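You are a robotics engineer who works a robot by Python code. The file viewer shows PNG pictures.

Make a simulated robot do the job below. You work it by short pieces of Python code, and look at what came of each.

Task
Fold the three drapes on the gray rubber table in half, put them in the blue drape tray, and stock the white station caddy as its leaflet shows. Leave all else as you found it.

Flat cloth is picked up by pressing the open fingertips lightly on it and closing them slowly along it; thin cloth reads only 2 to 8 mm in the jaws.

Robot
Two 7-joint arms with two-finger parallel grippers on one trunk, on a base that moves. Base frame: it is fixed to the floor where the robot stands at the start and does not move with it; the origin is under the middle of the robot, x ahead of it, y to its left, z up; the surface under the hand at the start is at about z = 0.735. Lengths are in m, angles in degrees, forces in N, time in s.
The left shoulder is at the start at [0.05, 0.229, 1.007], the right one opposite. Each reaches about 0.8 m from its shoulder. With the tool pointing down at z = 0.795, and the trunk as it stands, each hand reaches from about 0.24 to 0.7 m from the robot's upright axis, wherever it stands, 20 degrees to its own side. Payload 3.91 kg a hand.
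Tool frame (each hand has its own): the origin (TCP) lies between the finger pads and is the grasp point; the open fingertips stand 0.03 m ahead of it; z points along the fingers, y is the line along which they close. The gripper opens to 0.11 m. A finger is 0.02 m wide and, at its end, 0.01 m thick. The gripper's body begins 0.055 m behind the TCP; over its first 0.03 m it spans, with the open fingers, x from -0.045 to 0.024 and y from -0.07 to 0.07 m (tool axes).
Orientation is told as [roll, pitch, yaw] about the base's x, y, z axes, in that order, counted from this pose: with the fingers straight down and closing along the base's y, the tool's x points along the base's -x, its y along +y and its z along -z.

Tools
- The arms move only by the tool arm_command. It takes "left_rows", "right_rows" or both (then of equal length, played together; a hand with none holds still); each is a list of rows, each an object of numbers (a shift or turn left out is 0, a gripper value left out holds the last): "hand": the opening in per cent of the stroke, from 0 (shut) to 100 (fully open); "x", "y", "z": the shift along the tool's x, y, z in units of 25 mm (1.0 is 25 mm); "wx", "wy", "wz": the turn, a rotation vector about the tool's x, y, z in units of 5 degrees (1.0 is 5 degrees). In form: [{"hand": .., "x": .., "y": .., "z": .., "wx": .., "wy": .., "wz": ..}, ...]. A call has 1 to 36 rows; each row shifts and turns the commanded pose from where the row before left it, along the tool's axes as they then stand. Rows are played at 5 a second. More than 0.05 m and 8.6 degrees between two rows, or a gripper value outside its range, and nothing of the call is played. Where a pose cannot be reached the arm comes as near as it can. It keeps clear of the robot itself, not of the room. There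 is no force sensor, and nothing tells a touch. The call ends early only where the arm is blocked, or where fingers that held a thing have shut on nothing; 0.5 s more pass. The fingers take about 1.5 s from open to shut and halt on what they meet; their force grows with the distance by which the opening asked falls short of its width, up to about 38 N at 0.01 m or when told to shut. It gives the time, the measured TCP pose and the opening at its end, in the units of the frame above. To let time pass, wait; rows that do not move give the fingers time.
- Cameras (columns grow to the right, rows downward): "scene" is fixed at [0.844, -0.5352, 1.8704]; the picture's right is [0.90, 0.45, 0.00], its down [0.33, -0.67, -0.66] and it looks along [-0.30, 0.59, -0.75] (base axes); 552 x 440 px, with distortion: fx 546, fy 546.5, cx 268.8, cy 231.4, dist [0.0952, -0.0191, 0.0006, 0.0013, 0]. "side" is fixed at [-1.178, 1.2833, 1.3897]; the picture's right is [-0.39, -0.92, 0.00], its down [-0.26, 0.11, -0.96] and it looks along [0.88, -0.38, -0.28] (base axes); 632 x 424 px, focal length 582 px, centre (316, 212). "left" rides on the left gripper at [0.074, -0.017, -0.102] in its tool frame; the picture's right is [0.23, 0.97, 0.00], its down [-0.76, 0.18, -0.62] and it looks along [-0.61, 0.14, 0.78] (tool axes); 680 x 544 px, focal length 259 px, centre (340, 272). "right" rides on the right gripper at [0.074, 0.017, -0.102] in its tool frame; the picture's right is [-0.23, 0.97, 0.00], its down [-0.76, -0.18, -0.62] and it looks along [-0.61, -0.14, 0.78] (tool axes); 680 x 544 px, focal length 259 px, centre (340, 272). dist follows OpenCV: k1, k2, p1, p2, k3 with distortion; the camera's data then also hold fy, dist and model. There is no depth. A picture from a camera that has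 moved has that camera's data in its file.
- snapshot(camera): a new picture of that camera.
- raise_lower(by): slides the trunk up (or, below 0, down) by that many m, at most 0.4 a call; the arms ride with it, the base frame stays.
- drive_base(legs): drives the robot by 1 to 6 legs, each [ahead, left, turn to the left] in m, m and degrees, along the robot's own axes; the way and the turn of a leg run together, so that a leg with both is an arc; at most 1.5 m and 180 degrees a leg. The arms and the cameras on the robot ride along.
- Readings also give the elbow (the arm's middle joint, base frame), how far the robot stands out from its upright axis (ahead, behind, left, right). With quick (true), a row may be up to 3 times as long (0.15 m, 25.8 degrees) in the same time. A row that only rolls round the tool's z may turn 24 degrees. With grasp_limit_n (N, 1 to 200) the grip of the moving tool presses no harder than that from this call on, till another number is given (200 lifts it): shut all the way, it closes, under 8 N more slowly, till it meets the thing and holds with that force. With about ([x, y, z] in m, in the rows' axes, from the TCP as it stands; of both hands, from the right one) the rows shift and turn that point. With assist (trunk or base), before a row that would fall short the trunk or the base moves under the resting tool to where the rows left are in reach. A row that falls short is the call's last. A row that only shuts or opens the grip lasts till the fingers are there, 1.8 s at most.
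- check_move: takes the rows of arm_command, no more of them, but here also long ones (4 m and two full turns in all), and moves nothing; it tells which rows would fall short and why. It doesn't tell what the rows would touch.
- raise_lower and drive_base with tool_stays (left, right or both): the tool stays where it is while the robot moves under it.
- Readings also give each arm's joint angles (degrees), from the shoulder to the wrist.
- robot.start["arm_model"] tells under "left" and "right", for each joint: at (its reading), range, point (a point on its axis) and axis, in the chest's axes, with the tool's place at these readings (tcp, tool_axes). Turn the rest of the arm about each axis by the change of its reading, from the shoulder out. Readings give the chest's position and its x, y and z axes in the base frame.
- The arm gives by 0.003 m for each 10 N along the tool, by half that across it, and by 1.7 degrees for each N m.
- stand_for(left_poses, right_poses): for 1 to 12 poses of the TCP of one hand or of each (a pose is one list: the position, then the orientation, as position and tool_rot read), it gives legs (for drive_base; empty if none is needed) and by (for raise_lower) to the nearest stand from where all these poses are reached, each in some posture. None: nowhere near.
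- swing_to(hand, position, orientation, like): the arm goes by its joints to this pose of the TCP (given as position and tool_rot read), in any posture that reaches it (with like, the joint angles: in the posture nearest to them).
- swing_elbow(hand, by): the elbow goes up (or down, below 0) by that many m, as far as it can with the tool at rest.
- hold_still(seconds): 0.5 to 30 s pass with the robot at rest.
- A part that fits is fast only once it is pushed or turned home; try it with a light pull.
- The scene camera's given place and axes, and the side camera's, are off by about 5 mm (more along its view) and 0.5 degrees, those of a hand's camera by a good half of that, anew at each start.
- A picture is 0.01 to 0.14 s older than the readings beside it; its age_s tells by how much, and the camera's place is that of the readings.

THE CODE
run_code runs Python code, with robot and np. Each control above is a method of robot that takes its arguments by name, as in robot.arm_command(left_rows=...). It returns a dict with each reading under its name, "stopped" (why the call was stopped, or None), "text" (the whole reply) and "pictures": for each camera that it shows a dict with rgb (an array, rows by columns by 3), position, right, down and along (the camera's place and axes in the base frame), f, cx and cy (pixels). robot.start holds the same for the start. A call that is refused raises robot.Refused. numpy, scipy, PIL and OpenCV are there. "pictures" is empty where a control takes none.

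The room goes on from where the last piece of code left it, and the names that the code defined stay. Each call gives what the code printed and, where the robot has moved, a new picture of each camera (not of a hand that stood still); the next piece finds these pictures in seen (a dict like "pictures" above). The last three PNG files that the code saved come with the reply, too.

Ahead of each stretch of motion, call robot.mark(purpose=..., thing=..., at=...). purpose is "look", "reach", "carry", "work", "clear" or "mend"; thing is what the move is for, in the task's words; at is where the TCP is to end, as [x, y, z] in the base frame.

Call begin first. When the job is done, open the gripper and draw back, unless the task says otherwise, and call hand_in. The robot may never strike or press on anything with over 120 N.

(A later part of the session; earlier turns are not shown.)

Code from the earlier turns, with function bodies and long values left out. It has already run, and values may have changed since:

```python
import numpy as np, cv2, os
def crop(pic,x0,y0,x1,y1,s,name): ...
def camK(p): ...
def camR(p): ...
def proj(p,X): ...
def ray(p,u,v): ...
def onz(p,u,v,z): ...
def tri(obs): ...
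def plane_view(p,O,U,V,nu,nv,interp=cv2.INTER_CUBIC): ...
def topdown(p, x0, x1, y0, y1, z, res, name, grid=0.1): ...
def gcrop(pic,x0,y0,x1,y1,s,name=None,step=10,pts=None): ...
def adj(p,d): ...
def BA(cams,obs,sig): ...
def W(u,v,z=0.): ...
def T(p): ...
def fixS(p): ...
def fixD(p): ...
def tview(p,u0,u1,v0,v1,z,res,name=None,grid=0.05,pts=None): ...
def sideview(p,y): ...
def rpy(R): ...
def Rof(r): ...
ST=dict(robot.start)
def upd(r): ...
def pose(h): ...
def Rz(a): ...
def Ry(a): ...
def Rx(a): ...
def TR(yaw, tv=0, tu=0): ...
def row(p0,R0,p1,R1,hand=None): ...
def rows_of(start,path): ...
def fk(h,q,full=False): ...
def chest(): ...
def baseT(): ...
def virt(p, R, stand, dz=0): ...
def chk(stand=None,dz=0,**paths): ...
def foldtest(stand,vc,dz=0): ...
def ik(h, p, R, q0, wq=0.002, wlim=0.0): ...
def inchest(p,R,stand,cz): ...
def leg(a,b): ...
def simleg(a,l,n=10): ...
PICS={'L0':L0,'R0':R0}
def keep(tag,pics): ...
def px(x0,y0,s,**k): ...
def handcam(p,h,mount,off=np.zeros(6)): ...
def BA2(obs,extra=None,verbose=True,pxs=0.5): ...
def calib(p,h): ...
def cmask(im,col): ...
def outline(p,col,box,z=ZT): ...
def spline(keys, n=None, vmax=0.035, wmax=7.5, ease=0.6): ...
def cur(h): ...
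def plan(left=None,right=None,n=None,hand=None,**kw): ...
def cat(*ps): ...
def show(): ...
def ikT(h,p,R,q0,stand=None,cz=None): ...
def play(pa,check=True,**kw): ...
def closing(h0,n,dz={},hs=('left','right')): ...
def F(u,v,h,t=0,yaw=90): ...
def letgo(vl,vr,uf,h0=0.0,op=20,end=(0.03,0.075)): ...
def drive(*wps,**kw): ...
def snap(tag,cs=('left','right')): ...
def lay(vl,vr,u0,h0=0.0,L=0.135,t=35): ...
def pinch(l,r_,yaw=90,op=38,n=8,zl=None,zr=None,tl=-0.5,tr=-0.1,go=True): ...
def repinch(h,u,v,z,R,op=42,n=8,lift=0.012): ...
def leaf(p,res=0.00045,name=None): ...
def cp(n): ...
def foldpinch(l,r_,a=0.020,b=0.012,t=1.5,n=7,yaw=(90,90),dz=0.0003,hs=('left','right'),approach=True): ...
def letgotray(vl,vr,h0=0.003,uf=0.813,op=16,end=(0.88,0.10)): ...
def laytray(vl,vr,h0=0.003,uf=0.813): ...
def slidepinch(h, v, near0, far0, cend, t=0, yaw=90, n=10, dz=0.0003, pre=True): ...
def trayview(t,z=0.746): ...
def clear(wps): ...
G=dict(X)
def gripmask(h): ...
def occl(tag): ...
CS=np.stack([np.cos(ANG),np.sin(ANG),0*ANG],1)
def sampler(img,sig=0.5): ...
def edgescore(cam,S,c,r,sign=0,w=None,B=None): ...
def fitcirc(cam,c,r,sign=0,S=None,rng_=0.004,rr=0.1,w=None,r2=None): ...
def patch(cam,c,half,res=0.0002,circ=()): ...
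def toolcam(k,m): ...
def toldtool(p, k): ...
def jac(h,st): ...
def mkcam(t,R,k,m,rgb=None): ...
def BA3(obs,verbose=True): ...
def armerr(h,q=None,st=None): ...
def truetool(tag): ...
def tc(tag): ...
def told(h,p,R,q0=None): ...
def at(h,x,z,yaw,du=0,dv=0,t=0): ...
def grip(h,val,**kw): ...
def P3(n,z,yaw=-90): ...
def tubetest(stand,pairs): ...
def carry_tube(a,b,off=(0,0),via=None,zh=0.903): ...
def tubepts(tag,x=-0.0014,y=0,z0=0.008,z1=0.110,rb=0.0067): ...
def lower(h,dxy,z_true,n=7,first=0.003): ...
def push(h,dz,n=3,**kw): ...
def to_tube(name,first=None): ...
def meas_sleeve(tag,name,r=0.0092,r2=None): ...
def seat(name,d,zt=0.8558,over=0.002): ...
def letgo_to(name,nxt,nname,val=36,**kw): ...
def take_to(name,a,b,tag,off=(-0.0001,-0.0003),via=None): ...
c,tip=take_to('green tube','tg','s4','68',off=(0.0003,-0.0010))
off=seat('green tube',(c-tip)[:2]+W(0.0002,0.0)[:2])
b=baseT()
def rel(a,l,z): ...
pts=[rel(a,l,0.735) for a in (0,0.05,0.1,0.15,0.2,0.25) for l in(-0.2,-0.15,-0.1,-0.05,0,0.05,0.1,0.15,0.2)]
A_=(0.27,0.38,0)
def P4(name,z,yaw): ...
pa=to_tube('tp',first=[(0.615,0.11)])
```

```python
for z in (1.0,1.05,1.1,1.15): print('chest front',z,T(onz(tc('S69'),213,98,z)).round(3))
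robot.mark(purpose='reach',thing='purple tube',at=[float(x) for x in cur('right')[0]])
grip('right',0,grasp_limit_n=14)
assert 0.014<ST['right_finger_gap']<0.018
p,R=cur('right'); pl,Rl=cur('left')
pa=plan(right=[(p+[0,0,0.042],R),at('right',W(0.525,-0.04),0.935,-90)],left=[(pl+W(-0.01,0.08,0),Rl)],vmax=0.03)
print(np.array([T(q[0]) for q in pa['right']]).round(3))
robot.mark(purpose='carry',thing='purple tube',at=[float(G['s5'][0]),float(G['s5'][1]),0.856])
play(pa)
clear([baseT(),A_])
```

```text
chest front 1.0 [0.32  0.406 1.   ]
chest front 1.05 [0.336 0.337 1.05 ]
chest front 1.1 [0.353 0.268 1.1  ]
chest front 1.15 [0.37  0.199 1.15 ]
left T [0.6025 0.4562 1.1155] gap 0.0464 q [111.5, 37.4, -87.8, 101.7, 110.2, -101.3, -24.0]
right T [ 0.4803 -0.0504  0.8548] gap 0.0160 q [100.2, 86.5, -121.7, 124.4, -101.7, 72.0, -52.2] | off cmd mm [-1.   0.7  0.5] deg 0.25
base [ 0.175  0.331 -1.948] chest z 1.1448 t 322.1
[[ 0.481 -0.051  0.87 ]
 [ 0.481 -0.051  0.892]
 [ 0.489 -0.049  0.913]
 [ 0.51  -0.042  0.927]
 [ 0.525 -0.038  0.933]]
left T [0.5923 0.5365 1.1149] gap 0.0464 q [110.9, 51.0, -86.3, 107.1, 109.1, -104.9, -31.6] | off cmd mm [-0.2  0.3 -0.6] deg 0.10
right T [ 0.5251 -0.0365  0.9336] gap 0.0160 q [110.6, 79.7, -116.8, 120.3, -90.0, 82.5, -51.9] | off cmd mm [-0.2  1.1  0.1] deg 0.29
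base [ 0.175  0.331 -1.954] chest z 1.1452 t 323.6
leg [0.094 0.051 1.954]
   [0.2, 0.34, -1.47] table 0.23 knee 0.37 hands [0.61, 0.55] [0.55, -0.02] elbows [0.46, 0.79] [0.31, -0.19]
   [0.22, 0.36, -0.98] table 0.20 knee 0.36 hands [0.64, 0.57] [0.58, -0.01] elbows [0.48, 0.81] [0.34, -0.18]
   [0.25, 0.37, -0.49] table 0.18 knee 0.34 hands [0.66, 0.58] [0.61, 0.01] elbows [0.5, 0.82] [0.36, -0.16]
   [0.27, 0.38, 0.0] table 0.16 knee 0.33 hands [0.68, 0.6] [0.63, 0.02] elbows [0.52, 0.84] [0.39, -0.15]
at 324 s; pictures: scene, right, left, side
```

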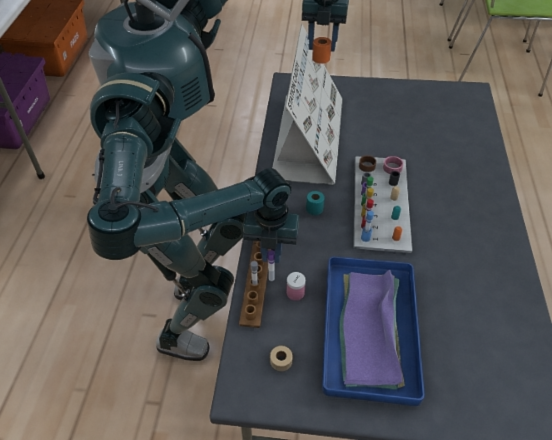

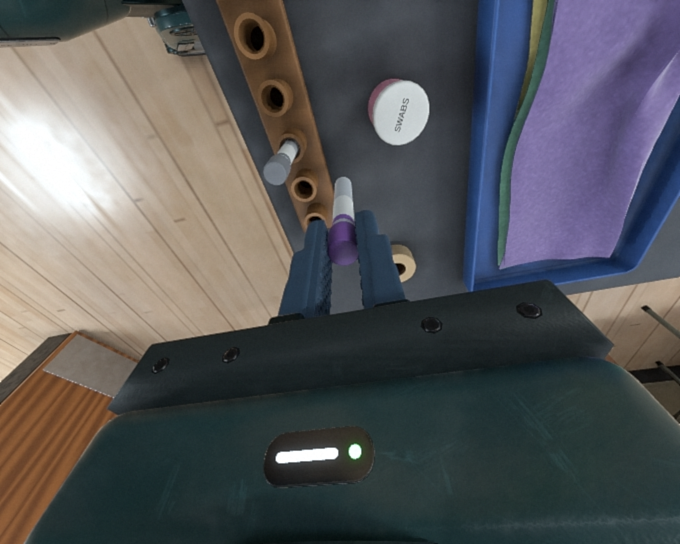

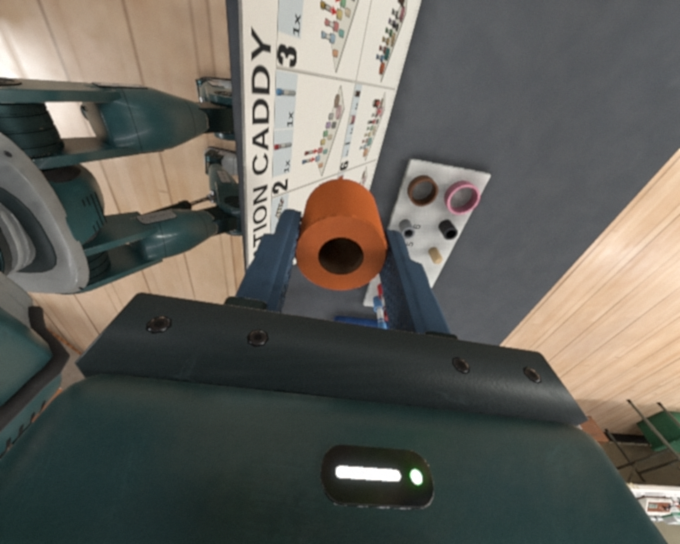

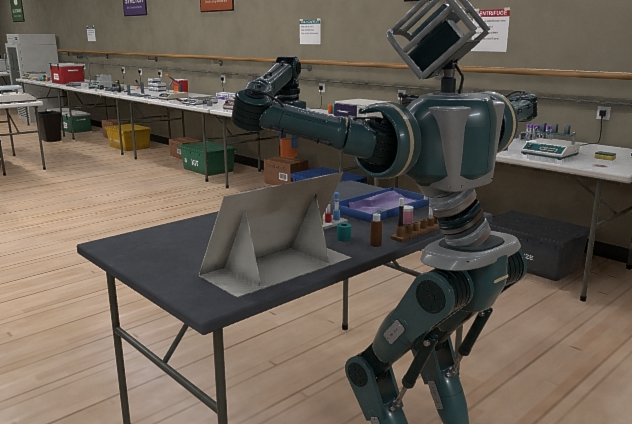

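```python
robot.mark(purpose='carry',thing='purple tube',at=[float(G['s5'][0]),float(G['s5'][1]),0.856])
r=drive(A_)
assert not r['stopped']
pb=T(G['s5'])
pa=plan(right=[at('right',W(0.665,0.2),0.93,-90),at('right',W(pb[0]-0.045,pb[1]-0.008),0.922,-90),at('right','s5',0.903,-90,0.0002,-0.0007)],vmax=0.032)
print(np.array([T(q[0]) for q in pa['right']]).round(3))
play(pa)
snap('71',('right','scene'))
c,tip=meas_sleeve('R71','s5')
gcrop(PICS['R71'],260,120,420,300,5,'a.png',step=0,pts=tubepts('R71')+list(proj(tc('R71'),c+0.0092*CS[::4])))
```

```text
NOTE stopped in leg 1: the robot was blocked (the scanner: something stands in the base's way); the commanded pose is now the measured one ["stopped in leg 1: the robot was blocked (the scanner: something stands in the base's way); the commanded pose is now the measured one"]
left T [0.6668 0.59   1.1155] gap 0.0464 q [111.0, 50.9, -86.3, 107.0, 109.1, -104.9, -31.6]
right T [0.6164 0.0152 0.9337] gap 0.0160 q [110.6, 79.8, -116.8, 120.4, -90.0, 82.5, -52.0]
base [ 0.255  0.372 -0.189] chest z 1.1454 t 328.4
Traceback (most recent call last):
  File "code98", line 4, in <module>
    assert not r['stopped']
           ^^^^^^^^^^^^^^^^
AssertionError
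at 328 s; pictures: scene, right, left, side
```

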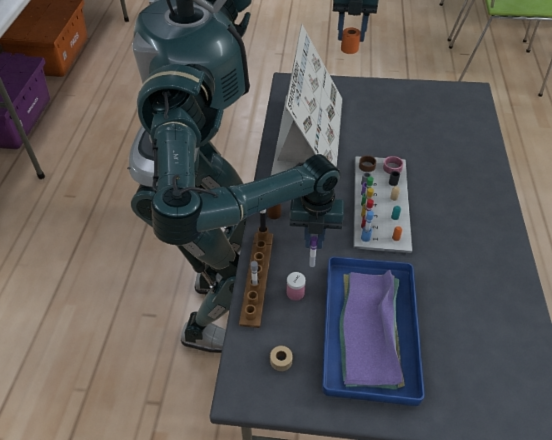

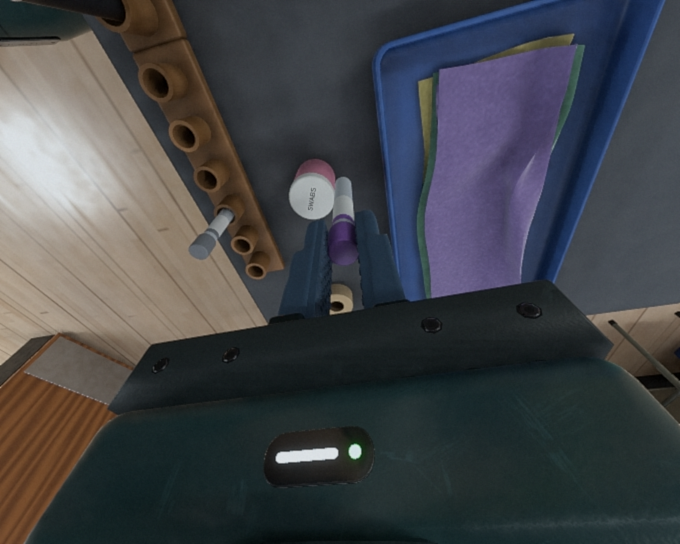

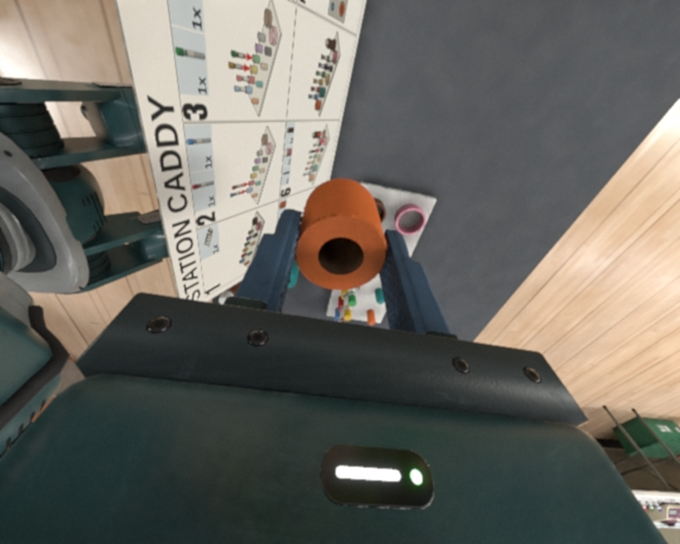

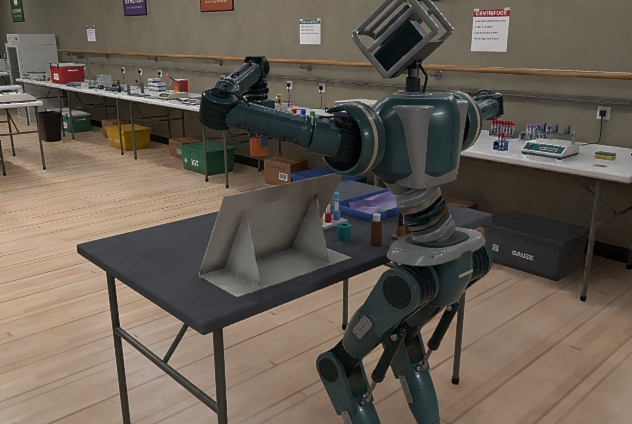

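```python
robot.mark(purpose='carry',thing='purple tube',at=[float(G['s5'][0]),float(G['s5'][1]),0.856])
pb=T(G['s5'])
pa=plan(right=[at('right',W(0.66,0.2),0.93,-90),at('right',W(pb[0]-0.045,pb[1]-0.008),0.922,-90),at('right','s5',0.903,-90,0.0002,-0.0007)],vmax=0.032)
print(np.array([T(q[0]) for q in pa['right']]).round(3))
play(pa)
snap('71',('right','scene'))
c,tip=meas_sleeve('R71','s5')
gcrop(PICS['R71'],260,120,420,300,5,'a.png',step=0,pts=tubepts('R71')+list(proj(tc('R71'),c+0.0092*CS[::4])))
```

```text
[[0.618 0.026 0.934]
 [0.621 0.041 0.933]
 [0.625 0.06  0.933]
 [0.629 0.082 0.932]
 [0.635 0.106 0.932]
 [0.641 0.133 0.931]
 [0.648 0.162 0.93 ]
 [0.656 0.191 0.929]
 [0.664 0.222 0.928]
 [0.671 0.258 0.926]
 [0.679 0.292 0.925]
 [0.687 0.319 0.924]
 [0.697 0.337 0.922]
 [0.708 0.345 0.919]
 [0.723 0.349 0.913]
 [0.738 0.351 0.906]
 [0.75  0.352 0.901]]
left T [0.6668 0.5899 1.1155] gap 0.0464 q [111.1, 50.9, -86.3, 107.0, 109.2, -105.0, -31.6]
right T [0.7504 0.3516 0.9004] gap 0.0160 q [94.8, 12.3, -107.1, 79.5, -82.0, 74.8, -24.7] | off cmd mm [-0.1 -0.3 -0.7] deg 0.22
base [ 0.256  0.372 -0.189] chest z 1.1445 t 332.3
s5 meas [0.751  0.3481 0.7839] r 0.0089 off G mm [-0.7 -1.6  0. ] tip [0.7517 0.3473 0.7923] sleeve-tip mm [-0.7  0.9 -8.3]
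at 332 s; pictures: scene, right, side, a.png
```

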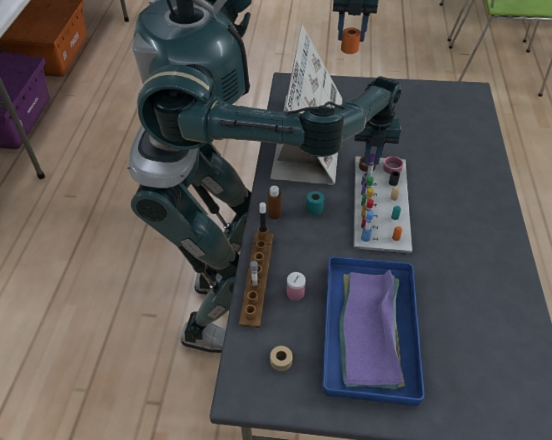

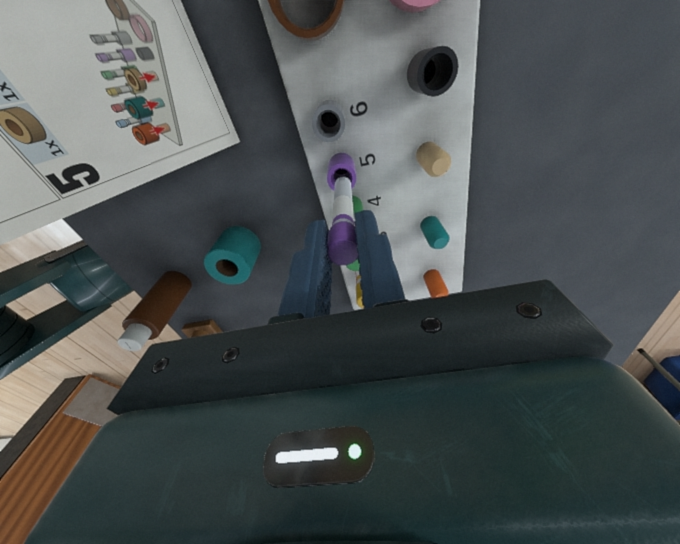

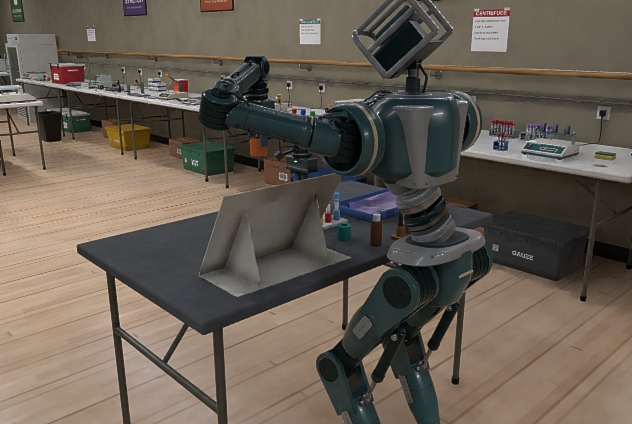

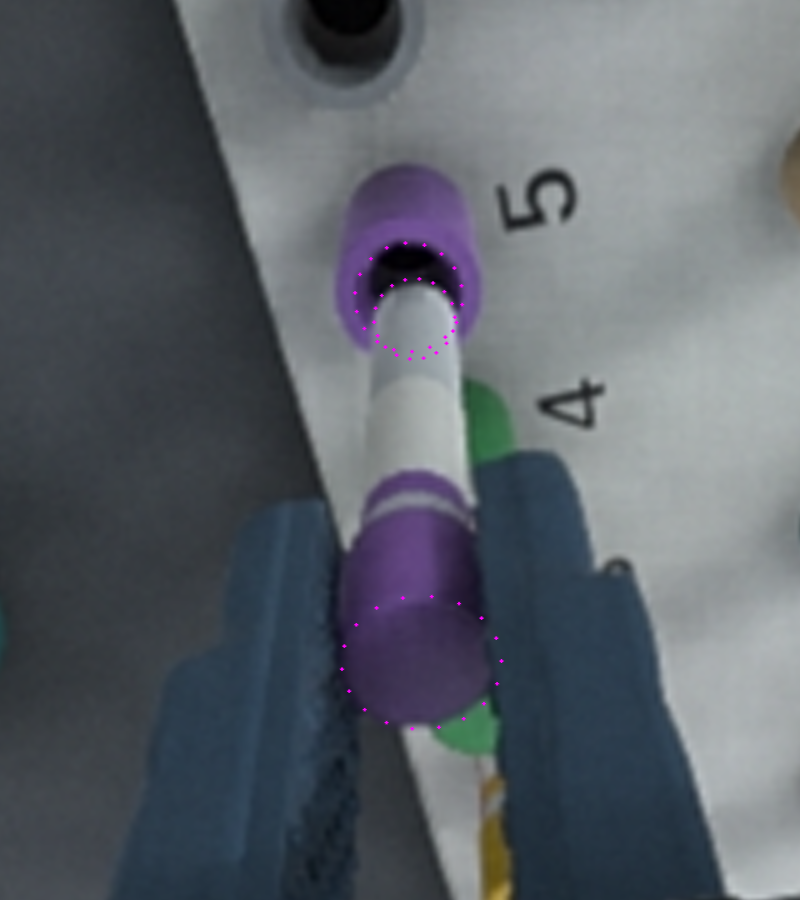

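```python
off=seat('purple tube',(c-tip)[:2]+W(0.0001,-0.0004)[:2])
if off<0.0035:
    letgo_to('purple tube','tgy','gray tube',first=[(0.62,0.15)])
snap('72',('right','scene'))
gcrop(PICS['R72'],200,120,480,400,3,'a.png',step=0,pts=tubepts('R72',x=0))
print(T(truetool('R72')[0]))
```

```text
left T [0.6667 0.5899 1.1156] gap 0.0464 q [111.0, 50.9, -86.3, 107.0, 109.2, -104.9, -31.6]
right T [0.75   0.3523 0.8543] gap 0.0160 q [90.9, 10.7, -110.5, 77.2, -84.3, 70.0, -24.8] | off cmd mm [ 0.1 -0.1  1.7] deg 0.30
base [ 0.255  0.372 -0.189] chest z 1.1451 t 333.7
left short by mm 1.7
left T [0.6668 0.59   1.1155] gap 0.0464 q [111.0, 50.9, -86.3, 107.0, 109.2, -104.9, -31.6]
right T [0.7504 0.3525 0.8523] gap 0.0399 q [90.6, 10.5, -110.5, 76.6, -84.0, 70.2, -25.4] | off cmd mm [ 0.6  0.  -0.3] deg 0.28
base [ 0.256  0.372 -0.189] chest z 1.145 t 334.5
[[ 0.75   0.352  0.866]
 [ 0.75   0.352  0.881]
 [ 0.748  0.352  0.893]
 [ 0.729  0.349  0.904]
 [ 0.704  0.344  0.91 ]
 [ 0.69   0.334  0.911]
 [ 0.677  0.315  0.911]
 [ 0.666  0.289  0.912]
 [ 0.655  0.256  0.912]
 [ 0.644  0.22   0.912]
 [ 0.633  0.185  0.912]
 [ 0.619  0.153  0.912]
 [ 0.604  0.121  0.912]
 [ 0.59   0.088  0.912]
 [ 0.575  0.056  0.911]
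 [ 0.559  0.029  0.911]
 [ 0.543  0.009  0.91 ]
 [ 0.527 -0.003  0.909]
 [ 0.507 -0.008  0.905]
 [ 0.486 -0.011  0.894]
 [ 0.481 -0.011  0.882]
 [ 0.481 -0.011  0.868]
 [ 0.481 -0.011  0.854]]
left T [0.6667 0.5901 1.1154] gap 0.0464 q [111.0, 50.9, -86.3, 107.0, 109.1, -104.9, -31.6]
right T [ 0.4811 -0.0114  0.8541] gap 0.0399 q [101.4, 107.9, -124.8, 138.0, -110.1, 76.7, -56.8] | off cmd mm [-0.2 -0.1 -0.3] deg 0.17
base [ 0.256  0.372 -0.189] chest z 1.1452 t 340.2
[ 0.48012539 -0.01348328  0.85527799]
at 340 s; pictures: scene, right, side, a.png
```

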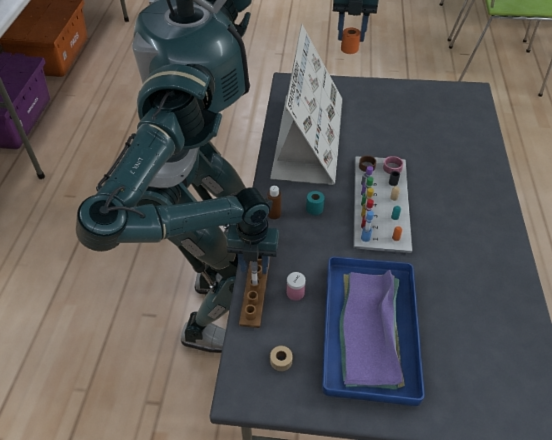

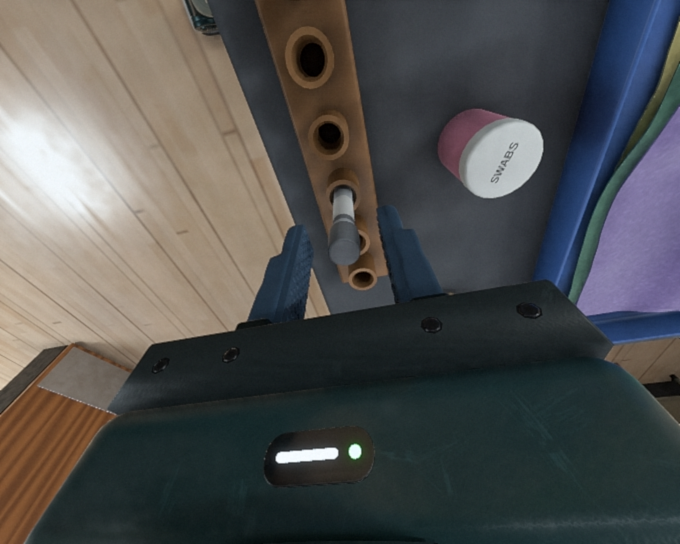

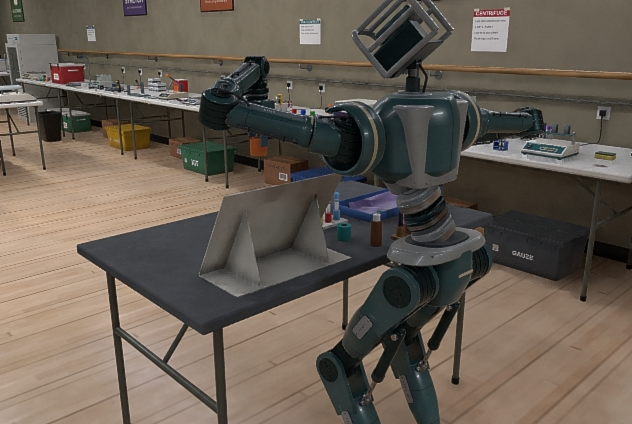

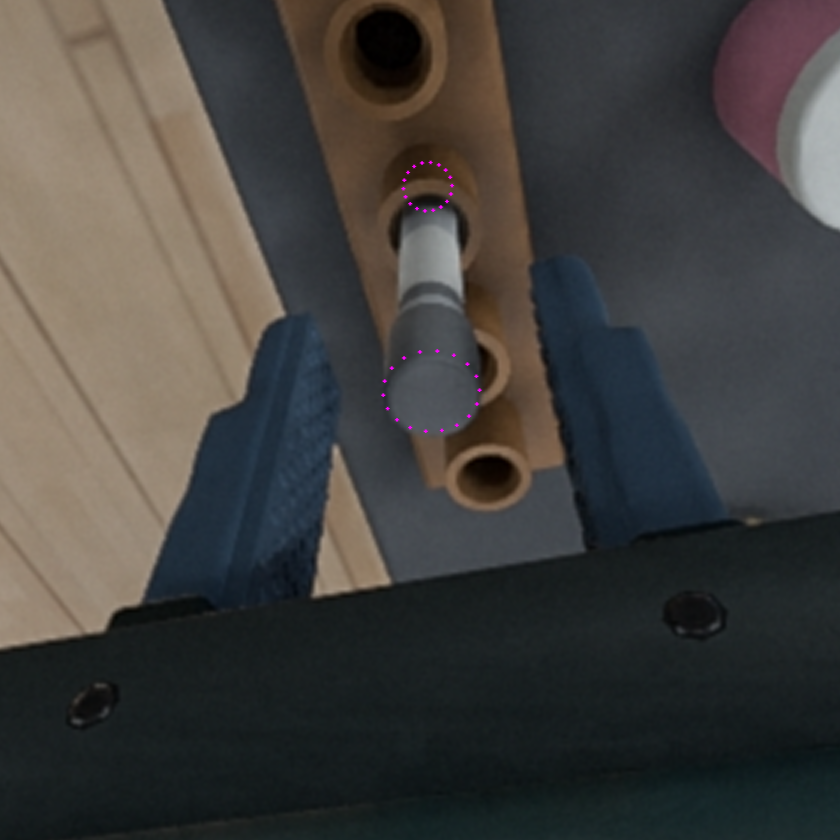

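```python
c,tip=take_to('gray tube','tgy','s6','73',off=(-0.0005,-0.0006),via=[(0.625,0.19)])
```

```text
left T [0.6668 0.59   1.1155] gap 0.0464 q [111.0, 50.9, -86.3, 107.0, 109.1, -104.9, -31.6]
right T [ 0.4812 -0.0115  0.854 ] gap 0.0160 q [101.5, 108.0, -124.8, 138.0, -110.1, 76.7, -56.8] | off cmd mm [-0.1 -0.2 -0.4] deg 0.18
base [ 0.256  0.372 -0.189] chest z 1.1452 t 342.5
[[ 0.481 -0.011  0.867]
 [ 0.481 -0.011  0.882]
 [ 0.481 -0.011  0.896]
 [ 0.492 -0.01   0.909]
 [ 0.516 -0.005  0.92 ]
 [ 0.532  0.002  0.921]
 [ 0.547  0.017  0.922]
 [ 0.561  0.039  0.923]
 [ 0.575  0.067  0.923]
 [ 0.588  0.099  0.924]
 [ 0.6    0.134  0.924]
 [ 0.613  0.167  0.924]
 [ 0.626  0.198  0.924]
 [ 0.638  0.23   0.924]
 [ 0.648  0.265  0.924]
 [ 0.657  0.299  0.924]
 [ 0.666  0.329  0.923]
 [ 0.676  0.353  0.922]
 [ 0.687  0.371  0.922]
 [ 0.697  0.382  0.921]
 [ 0.709  0.388  0.919]
 [ 0.724  0.391  0.913]
 [ 0.738  0.393  0.906]
 [ 0.749  0.394  0.901]]
left T [0.6667 0.5899 1.1155] gap 0.0464 q [111.1, 50.9, -86.3, 107.0, 109.2, -105.0, -31.5]
right T [0.7488 0.393  0.9013] gap 0.0160 q [93.1, 5.6, -104.8, 73.7, -82.4, 76.7, -23.5] | off cmd mm [ 0.  -0.7  0.2] deg 0.13
base [ 0.256  0.372 -0.189] chest z 1.1443 t 347.7
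s6 meas [0.7508 0.3902 0.784 ] r 0.0087 off G mm [-0. -1.  0.] tip [0.75   0.3882 0.793 ] sleeve-tip mm [ 0.8  2.  -9. ]
at 348 s; pictures: scene, right, side, a.png
```

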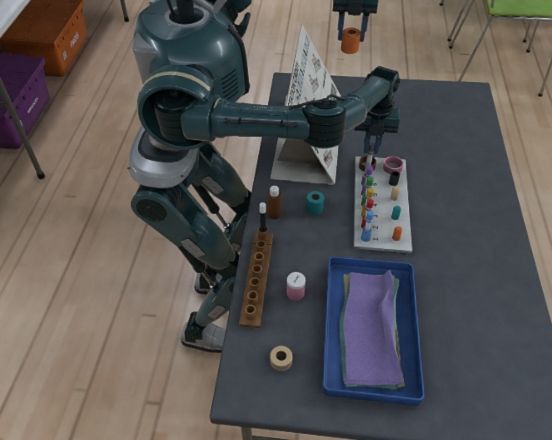

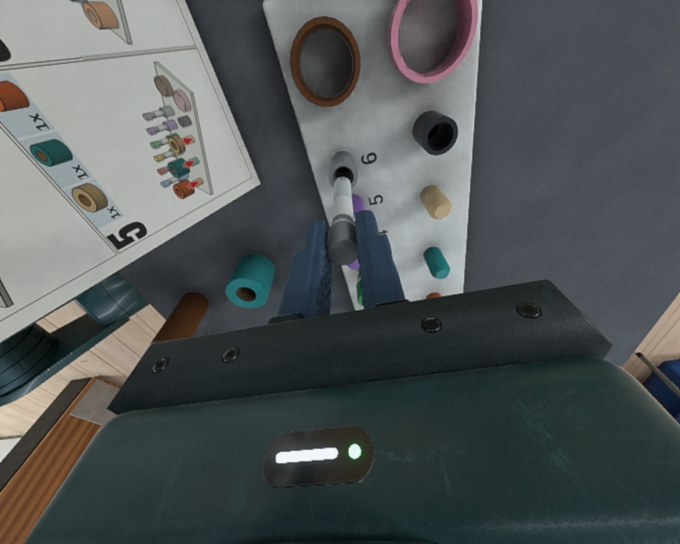

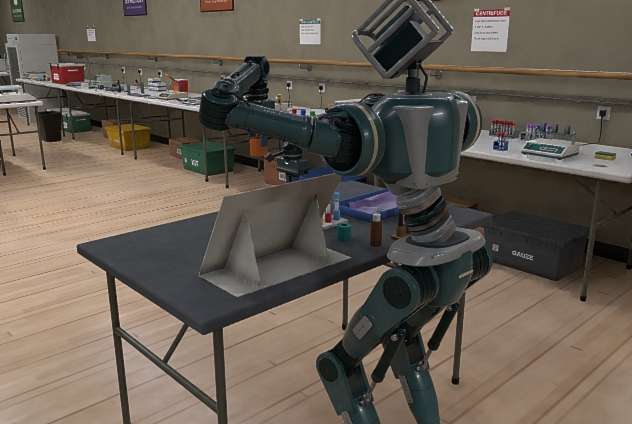

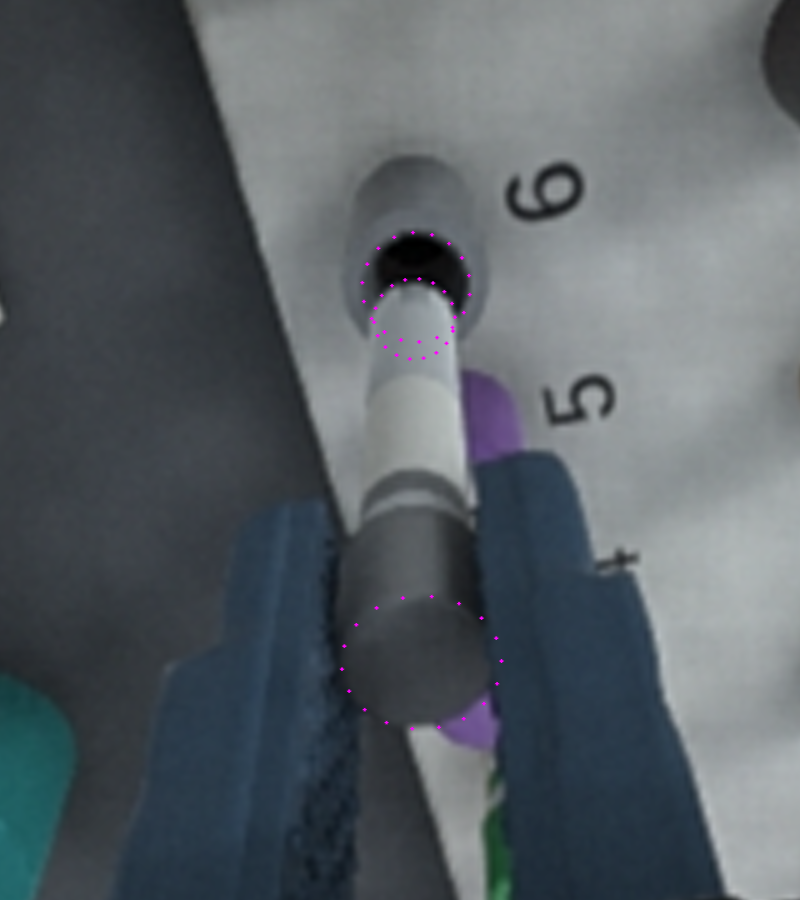

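```python
off=seat('gray tube',(c-tip)[:2]+W(-0.0001,-0.0011)[:2])
if off<0.0035:
    robot.mark(purpose='clear',thing='gray tube',at=[float(x) for x in cur('right')[0]])
    grip('right',36)
snap('74',('right','scene'))
p,R=cur('right')
for yaw in (0,-20,-45,-70,-90,-135,-160):
    print(yaw,chk(None,right=[(p+[0,0,0.05],R),P4('tan',0.84,yaw),P4('tan',0.775,yaw),P4('tan',0.9,yaw),P4('pt',0.90,yaw),P4('pt',0.83,yaw),P4('pt',0.786,yaw)])[:300])
print(robot.start['arm_model']['right'])
```

```text
left T [0.6664 0.5899 1.1156] gap 0.0464 q [111.1, 50.9, -86.3, 107.0, 109.2, -105.0, -31.5]
right T [0.749  0.3943 0.8535] gap 0.0160 q [88.3, 4.2, -107.3, 70.9, -85.5, 72.6, -23.9] | off cmd mm [-0.4 -0.3  1.5] deg 0.17
base [ 0.255  0.372 -0.189] chest z 1.1444 t 349.3
left short by mm 1.5
left T [0.6666 0.5899 1.1155] gap 0.0464 q [111.1, 50.9, -86.3, 107.0, 109.2, -105.0, -31.5]
right T [0.7489 0.3944 0.8523] gap 0.0399 q [88.2, 4.1, -107.3, 70.8, -85.6, 72.6, -23.9] | off cmd mm [-0.6 -0.2  0.3] deg 0.15
base [ 0.256  0.372 -0.189] chest z 1.1443 t 350.5
0 right hand would fall short: row 2, 3, 4 (row 2: joint 7 at its end (1 is at the shoulder); short by 0.026 m and 4.0 degrees; another posture of the arm reaches the last pose; with assist the robot looks for a place from which the rows are in reach)
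-20 every row is in reach
-45 every row is in reach
-70 every row is in reach
-90 every row is in reach
-135 every row is in reach
-160 every row is in reach
{'at': [115.62, 9.15, -93.33, 73.83, -65.65, 97.53, -114.45], 'range': [[-66.0, 170.0], [-23.0, 147.0], [-147.0, 147.0], [2.0, 144.0], [-164.0, 164.0], [-115.0, 115.0], [-172.0, 172.0]], 'point': [[0.05, -0.1646, 0.0], [0.05, -0.229, 0.0], [0.1328, -0.2438, 0.0397], [0.3293, -0.2586, 0.1326], [0.3848, -0.1805, 0.1537], [0.4684, 0.0035, 0.1811], [0.4683, 0.0038, 0.1261]], 'axis': [[0.0, -1.0, 0.0], [0.4323, 0.0, -0.9017], [0.8902, -0.1591, 0.4268], [-0.4233, 0.0573, 0.9042], [0.4095, 0.9023, 0.1345], [-0.9108, 0.4129, 0.0035], [-0.0017, 0.0046, -1.0]], 'slides': [False, False, False, False, False, False, False], 'tcp': [0.468, 0.0044, -0.0089], 'tool_axes': [[-1.0, -0.0011, 0.0017], [-0.0011, 1.0, 0.0046], [-0.0017, 0.0046, -1.0]]}
at 352 s; pictures: scene, right, side
```

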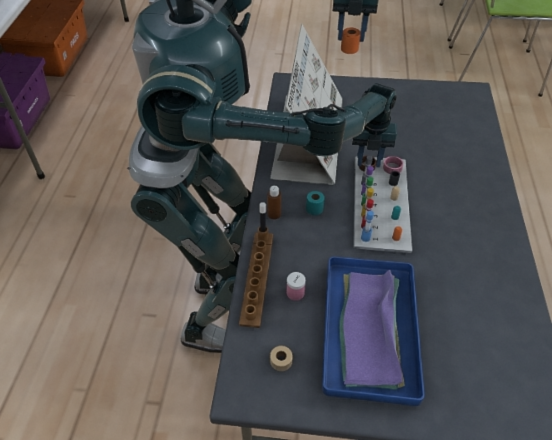

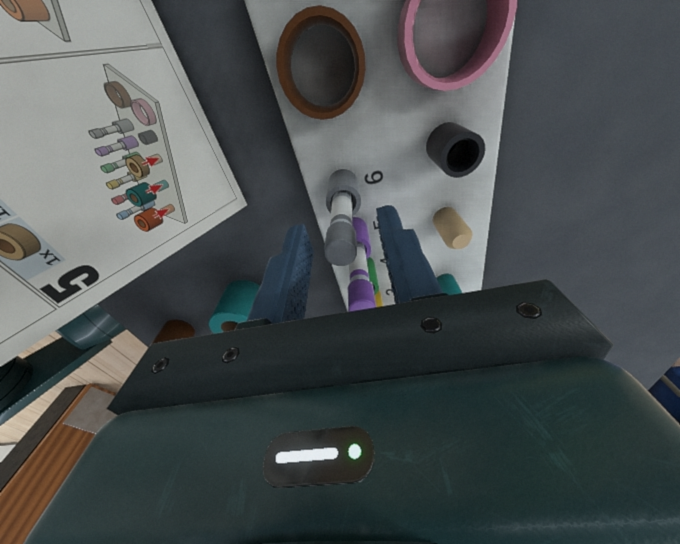

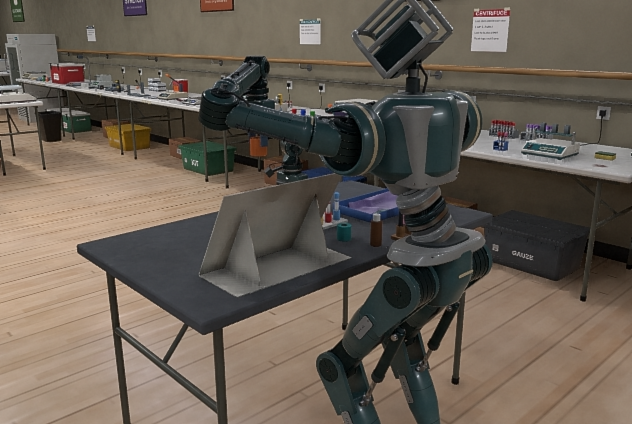

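```python
p,R=cur('right'); a=T(p)
k=[(p+[0,0,0.036],R),at('right',W(a[0]-0.04,a[1]-0.035),0.912,-88),at('right',W(0.64,0.13),0.905,-78),at('right',W(0.575,-0.15),0.85,-66),at('right','tan',0.812,-65)]
pa=plan(right=k,vmax=0.036)
pa['right']=[(q[0],q[1],68 if i==5 else None) for i,q in enumerate(pa['right'])]
print(np.array([T(q[0]) for q in pa['right']]).round(3))
robot.mark(purpose='reach',thing='tan roll',at=[float(G['tan'][0]),float(G['tan'][1]),0.7735])
play(pa)
snap('75',('right','scene'))
cam=tc('R75'); c,rr,s=fitcirc(cam,np.array(G['tan'],float),0.0115,+1,rng_=0.005,r2=0.0255)
t,Rt=truetool('R75'); print(T(c).round(4),rr,s,'tool',T(t).round(4),'in tool',(Rt.T@(c-t)).round(4))
gcrop(PICS['R75'],240,100,440,300,4,'a.png',step=0,pts=list(proj(cam,c+0.0115*CS[::4]))+list(proj(cam,c+0.0255*CS[::2]))+list(proj(cam,c-[0,0,0.0245]+0.0255*CS[::2])))
```

```text
[[ 0.749  0.395  0.866]
 [ 0.749  0.395  0.882]
 [ 0.747  0.393  0.893]
 [ 0.731  0.383  0.904]
 [ 0.71   0.365  0.91 ]
 [ 0.699  0.347  0.91 ]
 [ 0.688  0.324  0.91 ]
 [ 0.678  0.296  0.909]
 [ 0.67   0.264  0.908]
 [ 0.661  0.23   0.907]
 [ 0.653  0.194  0.906]
 [ 0.645  0.158  0.905]
 [ 0.637  0.123  0.903]
 [ 0.628  0.089  0.9  ]
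 [ 0.62   0.054  0.896]
 [ 0.613  0.02   0.892]
 [ 0.605 -0.014  0.886]
 [ 0.599 -0.045  0.879]
 [ 0.593 -0.074  0.872]
 [ 0.587 -0.1    0.865]
 [ 0.582 -0.123  0.858]
 [ 0.578 -0.143  0.85 ]
 [ 0.574 -0.159  0.842]
 [ 0.571 -0.173  0.83 ]
 [ 0.568 -0.184  0.819]
 [ 0.566 -0.192  0.81 ]]
left T [0.6666 0.59   1.1155] gap 0.0464 q [111.0, 50.9, -86.3, 107.0, 109.2, -105.0, -31.5]
right T [ 0.5653 -0.1933  0.8101] gap 0.0749 q [97.5, 94.9, -123.6, 92.9, -91.6, 63.6, -116.2] | off cmd mm [-1.  -0.9 -0.1] deg 0.37
base [ 0.256  0.372 -0.189] chest z 1.1447 t 357.5
[ 0.5645 -0.1953  0.7603] 0.01131742929087139 13.97915243243265 tool [ 0.563  -0.1952  0.8115] in tool [-0.0009  0.0011  0.0512]
at 358 s; pictures: scene, right, side, a.png
```

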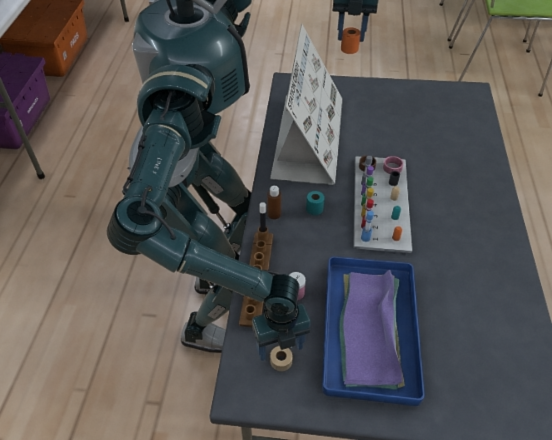

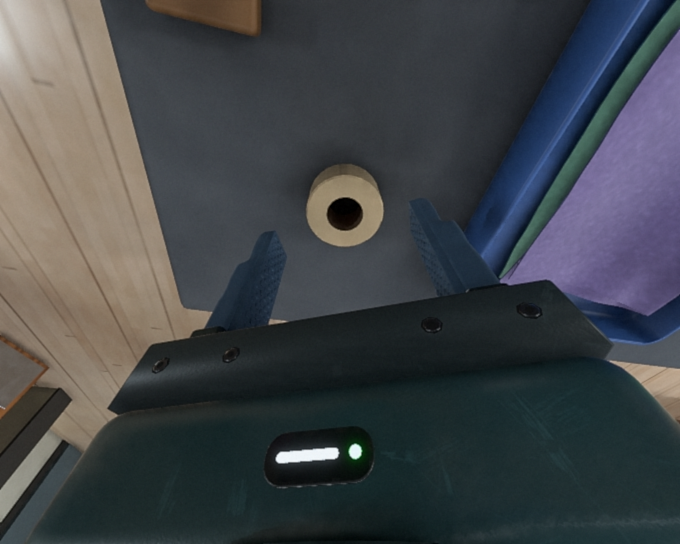

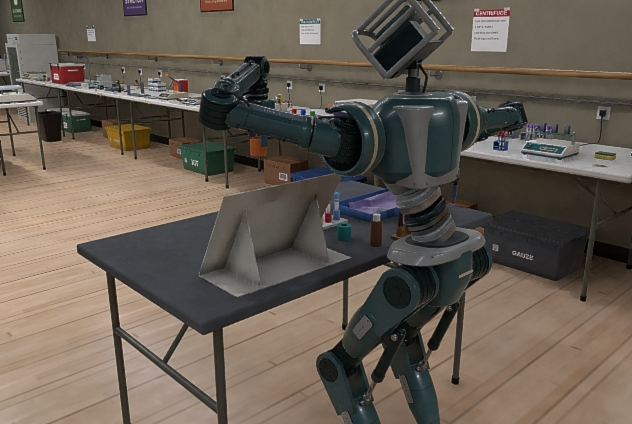

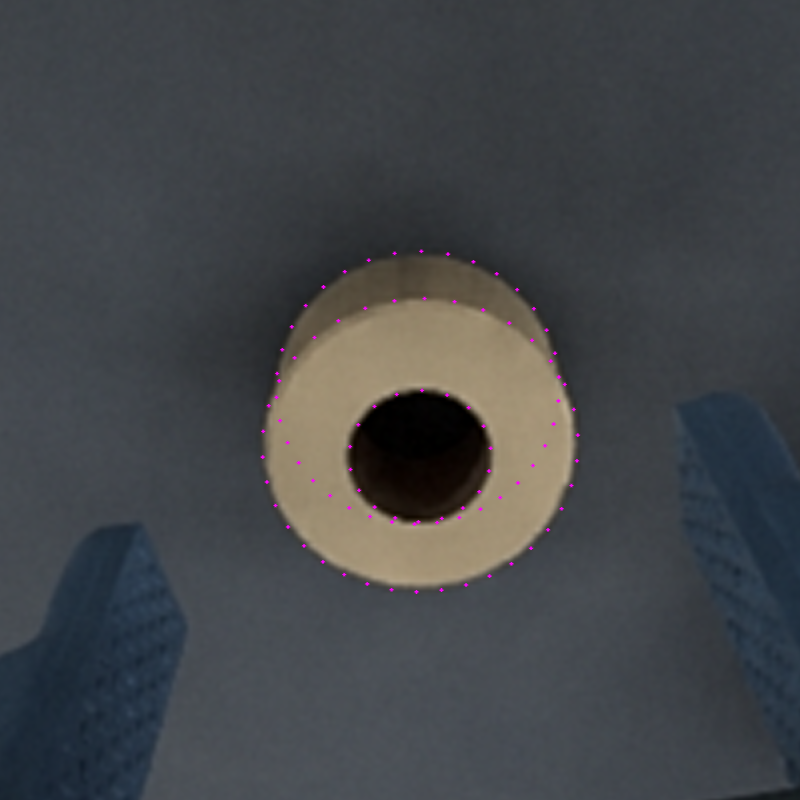

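```python
pa=lower('right',(c-t)[:2],0.7735,n=4,first=0.006)
robot.mark(purpose='reach',thing='tan roll',at=[float(x) for x in pa['right'][-1][0]])
play(pa)
grip('right',0,grasp_limit_n=14)
snap('76',('right',))
t,Rt=truetool('R76'); cam=tc('R76')
c,rr,s=fitcirc(cam,c,0.0115,+1,rng_=0.003,r2=0.0255); ROLL=Rt.T@(c-t); print('in tool',ROLL.round(4),rr,s,T(t))
gcrop(PICS['R76'],240,130,440,330,4,'b.png',step=0,pts=list(proj(cam,c+0.0115*CS[::4]))+list(proj(cam,c+0.0255*CS[::2])))
assert 0.047<ST['right_finger_gap']<0.053 and np.hypot(*ROLL[:2])<0.003
p,R=cur('right'); o=T(TR(-35)@np.array([ROLL[0],ROLL[1],0]))
k=[(p+[0,0,0.03],R),at('right',W(0.61,-0.13),0.86,-60),at('right',W(0.715,0.04),0.90,-50),at('right',W(0.805,0.22),0.905,-40),at('right',W(0.829,0.33),0.88,-35),at('right','pt',0.835,-35,-o[0],-o[1]-0.001)]
pa=plan(right=k,vmax=0.034)
print(np.array([T(q[0]) for q in pa['right']]).round(3))
robot.mark(purpose='carry',thing='tan roll',at=[float(G['pt'][0]),float(G['pt'][1]),0.785])
play(pa)
snap('77',('right','scene'))
cam=tc('R77'); t,Rt=truetool('R77'); print('hole at',T(t+Rt@(ROLL+[0,0,0.025])).round(4),'peg',T(G['pt']).round(4))
pts=[]
for n,r_ in(('blk',0.0102),('pink',0.025),('brn',0.0215),('pte',0.007),('po',0.007),('pt',0.007)): pts+=list(proj(cam,G[n]+r_*CS[::4]))
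gcrop(PICS['R77'],140,0,560,330,2.5,'a.png',step=0,pts=pts)
```

```text
left T [0.6666 0.5899 1.1155] gap 0.0464 q [111.0, 50.9, -86.3, 107.0, 109.2, -105.0, -31.5]
right T [ 0.5667 -0.1928  0.7715] gap 0.0749 q [92.6, 89.9, -127.6, 88.8, -88.6, 54.7, -116.3] | off cmd mm [-1.2 -0.3 -0.7] deg 0.43
base [ 0.256  0.372 -0.189] chest z 1.1447 t 358.9
left T [0.6666 0.5899 1.1155] gap 0.0464 q [111.0, 50.9, -86.3, 107.0, 109.2, -105.0, -31.5]
right T [ 0.567  -0.1928  0.7721] gap 0.0486 q [92.5, 90.0, -127.4, 88.9, -88.7, 54.8, -116.6] | off cmd mm [-0.9 -0.3 -0.1] deg 0.17
base [ 0.256  0.372 -0.189] chest z 1.1447 t 361.6
in tool [-0.0006 -0.0002  0.0134] 0.01135889533636526 11.470274475770154 [ 0.56454694 -0.19459951  0.77369729]
[[ 0.568 -0.193  0.784]
 [ 0.568 -0.193  0.798]
 [ 0.569 -0.191  0.811]
 [ 0.575 -0.182  0.824]
 [ 0.586 -0.166  0.838]
 [ 0.6   -0.146  0.85 ]
 [ 0.613 -0.125  0.86 ]
 [ 0.627 -0.104  0.868]
 [ 0.641 -0.081  0.876]
 [ 0.657 -0.055  0.883]
 [ 0.674 -0.029  0.889]
 [ 0.691 -0.     0.894]
 [ 0.707  0.028  0.897]
 [ 0.723  0.057  0.899]
 [ 0.74   0.086  0.9  ]
 [ 0.756  0.115  0.901]
 [ 0.772  0.144  0.902]
 [ 0.786  0.173  0.903]
 [ 0.797  0.2    0.903]
 [ 0.806  0.227  0.903]
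 [ 0.813  0.257  0.901]
 [ 0.819  0.286  0.896]
 [ 0.824  0.31   0.89 ]
 [ 0.827  0.326  0.883]
 [ 0.828  0.335  0.876]
 [ 0.829  0.34   0.862]
 [ 0.83   0.343  0.847]
 [ 0.83   0.344  0.833]]
left T [0.6666 0.5899 1.1155] gap 0.0464 q [111.2, 50.9, -86.2, 106.9, 109.3, -105.1, -31.6]
right T [0.8294 0.3444 0.8329] gap 0.0486 q [83.3, 2.2, -104.9, 48.0, -84.5, 73.7, -98.9] | off cmd mm [-0.6  0.  -0.3] deg 0.30
base [ 0.256  0.372 -0.189] chest z 1.1434 t 367.6
hole at [0.8305 0.3403 0.7963] peg [0.8313 0.3415 0.7885]
at 368 s; pictures: scene, right, side, b.png, a.png
```

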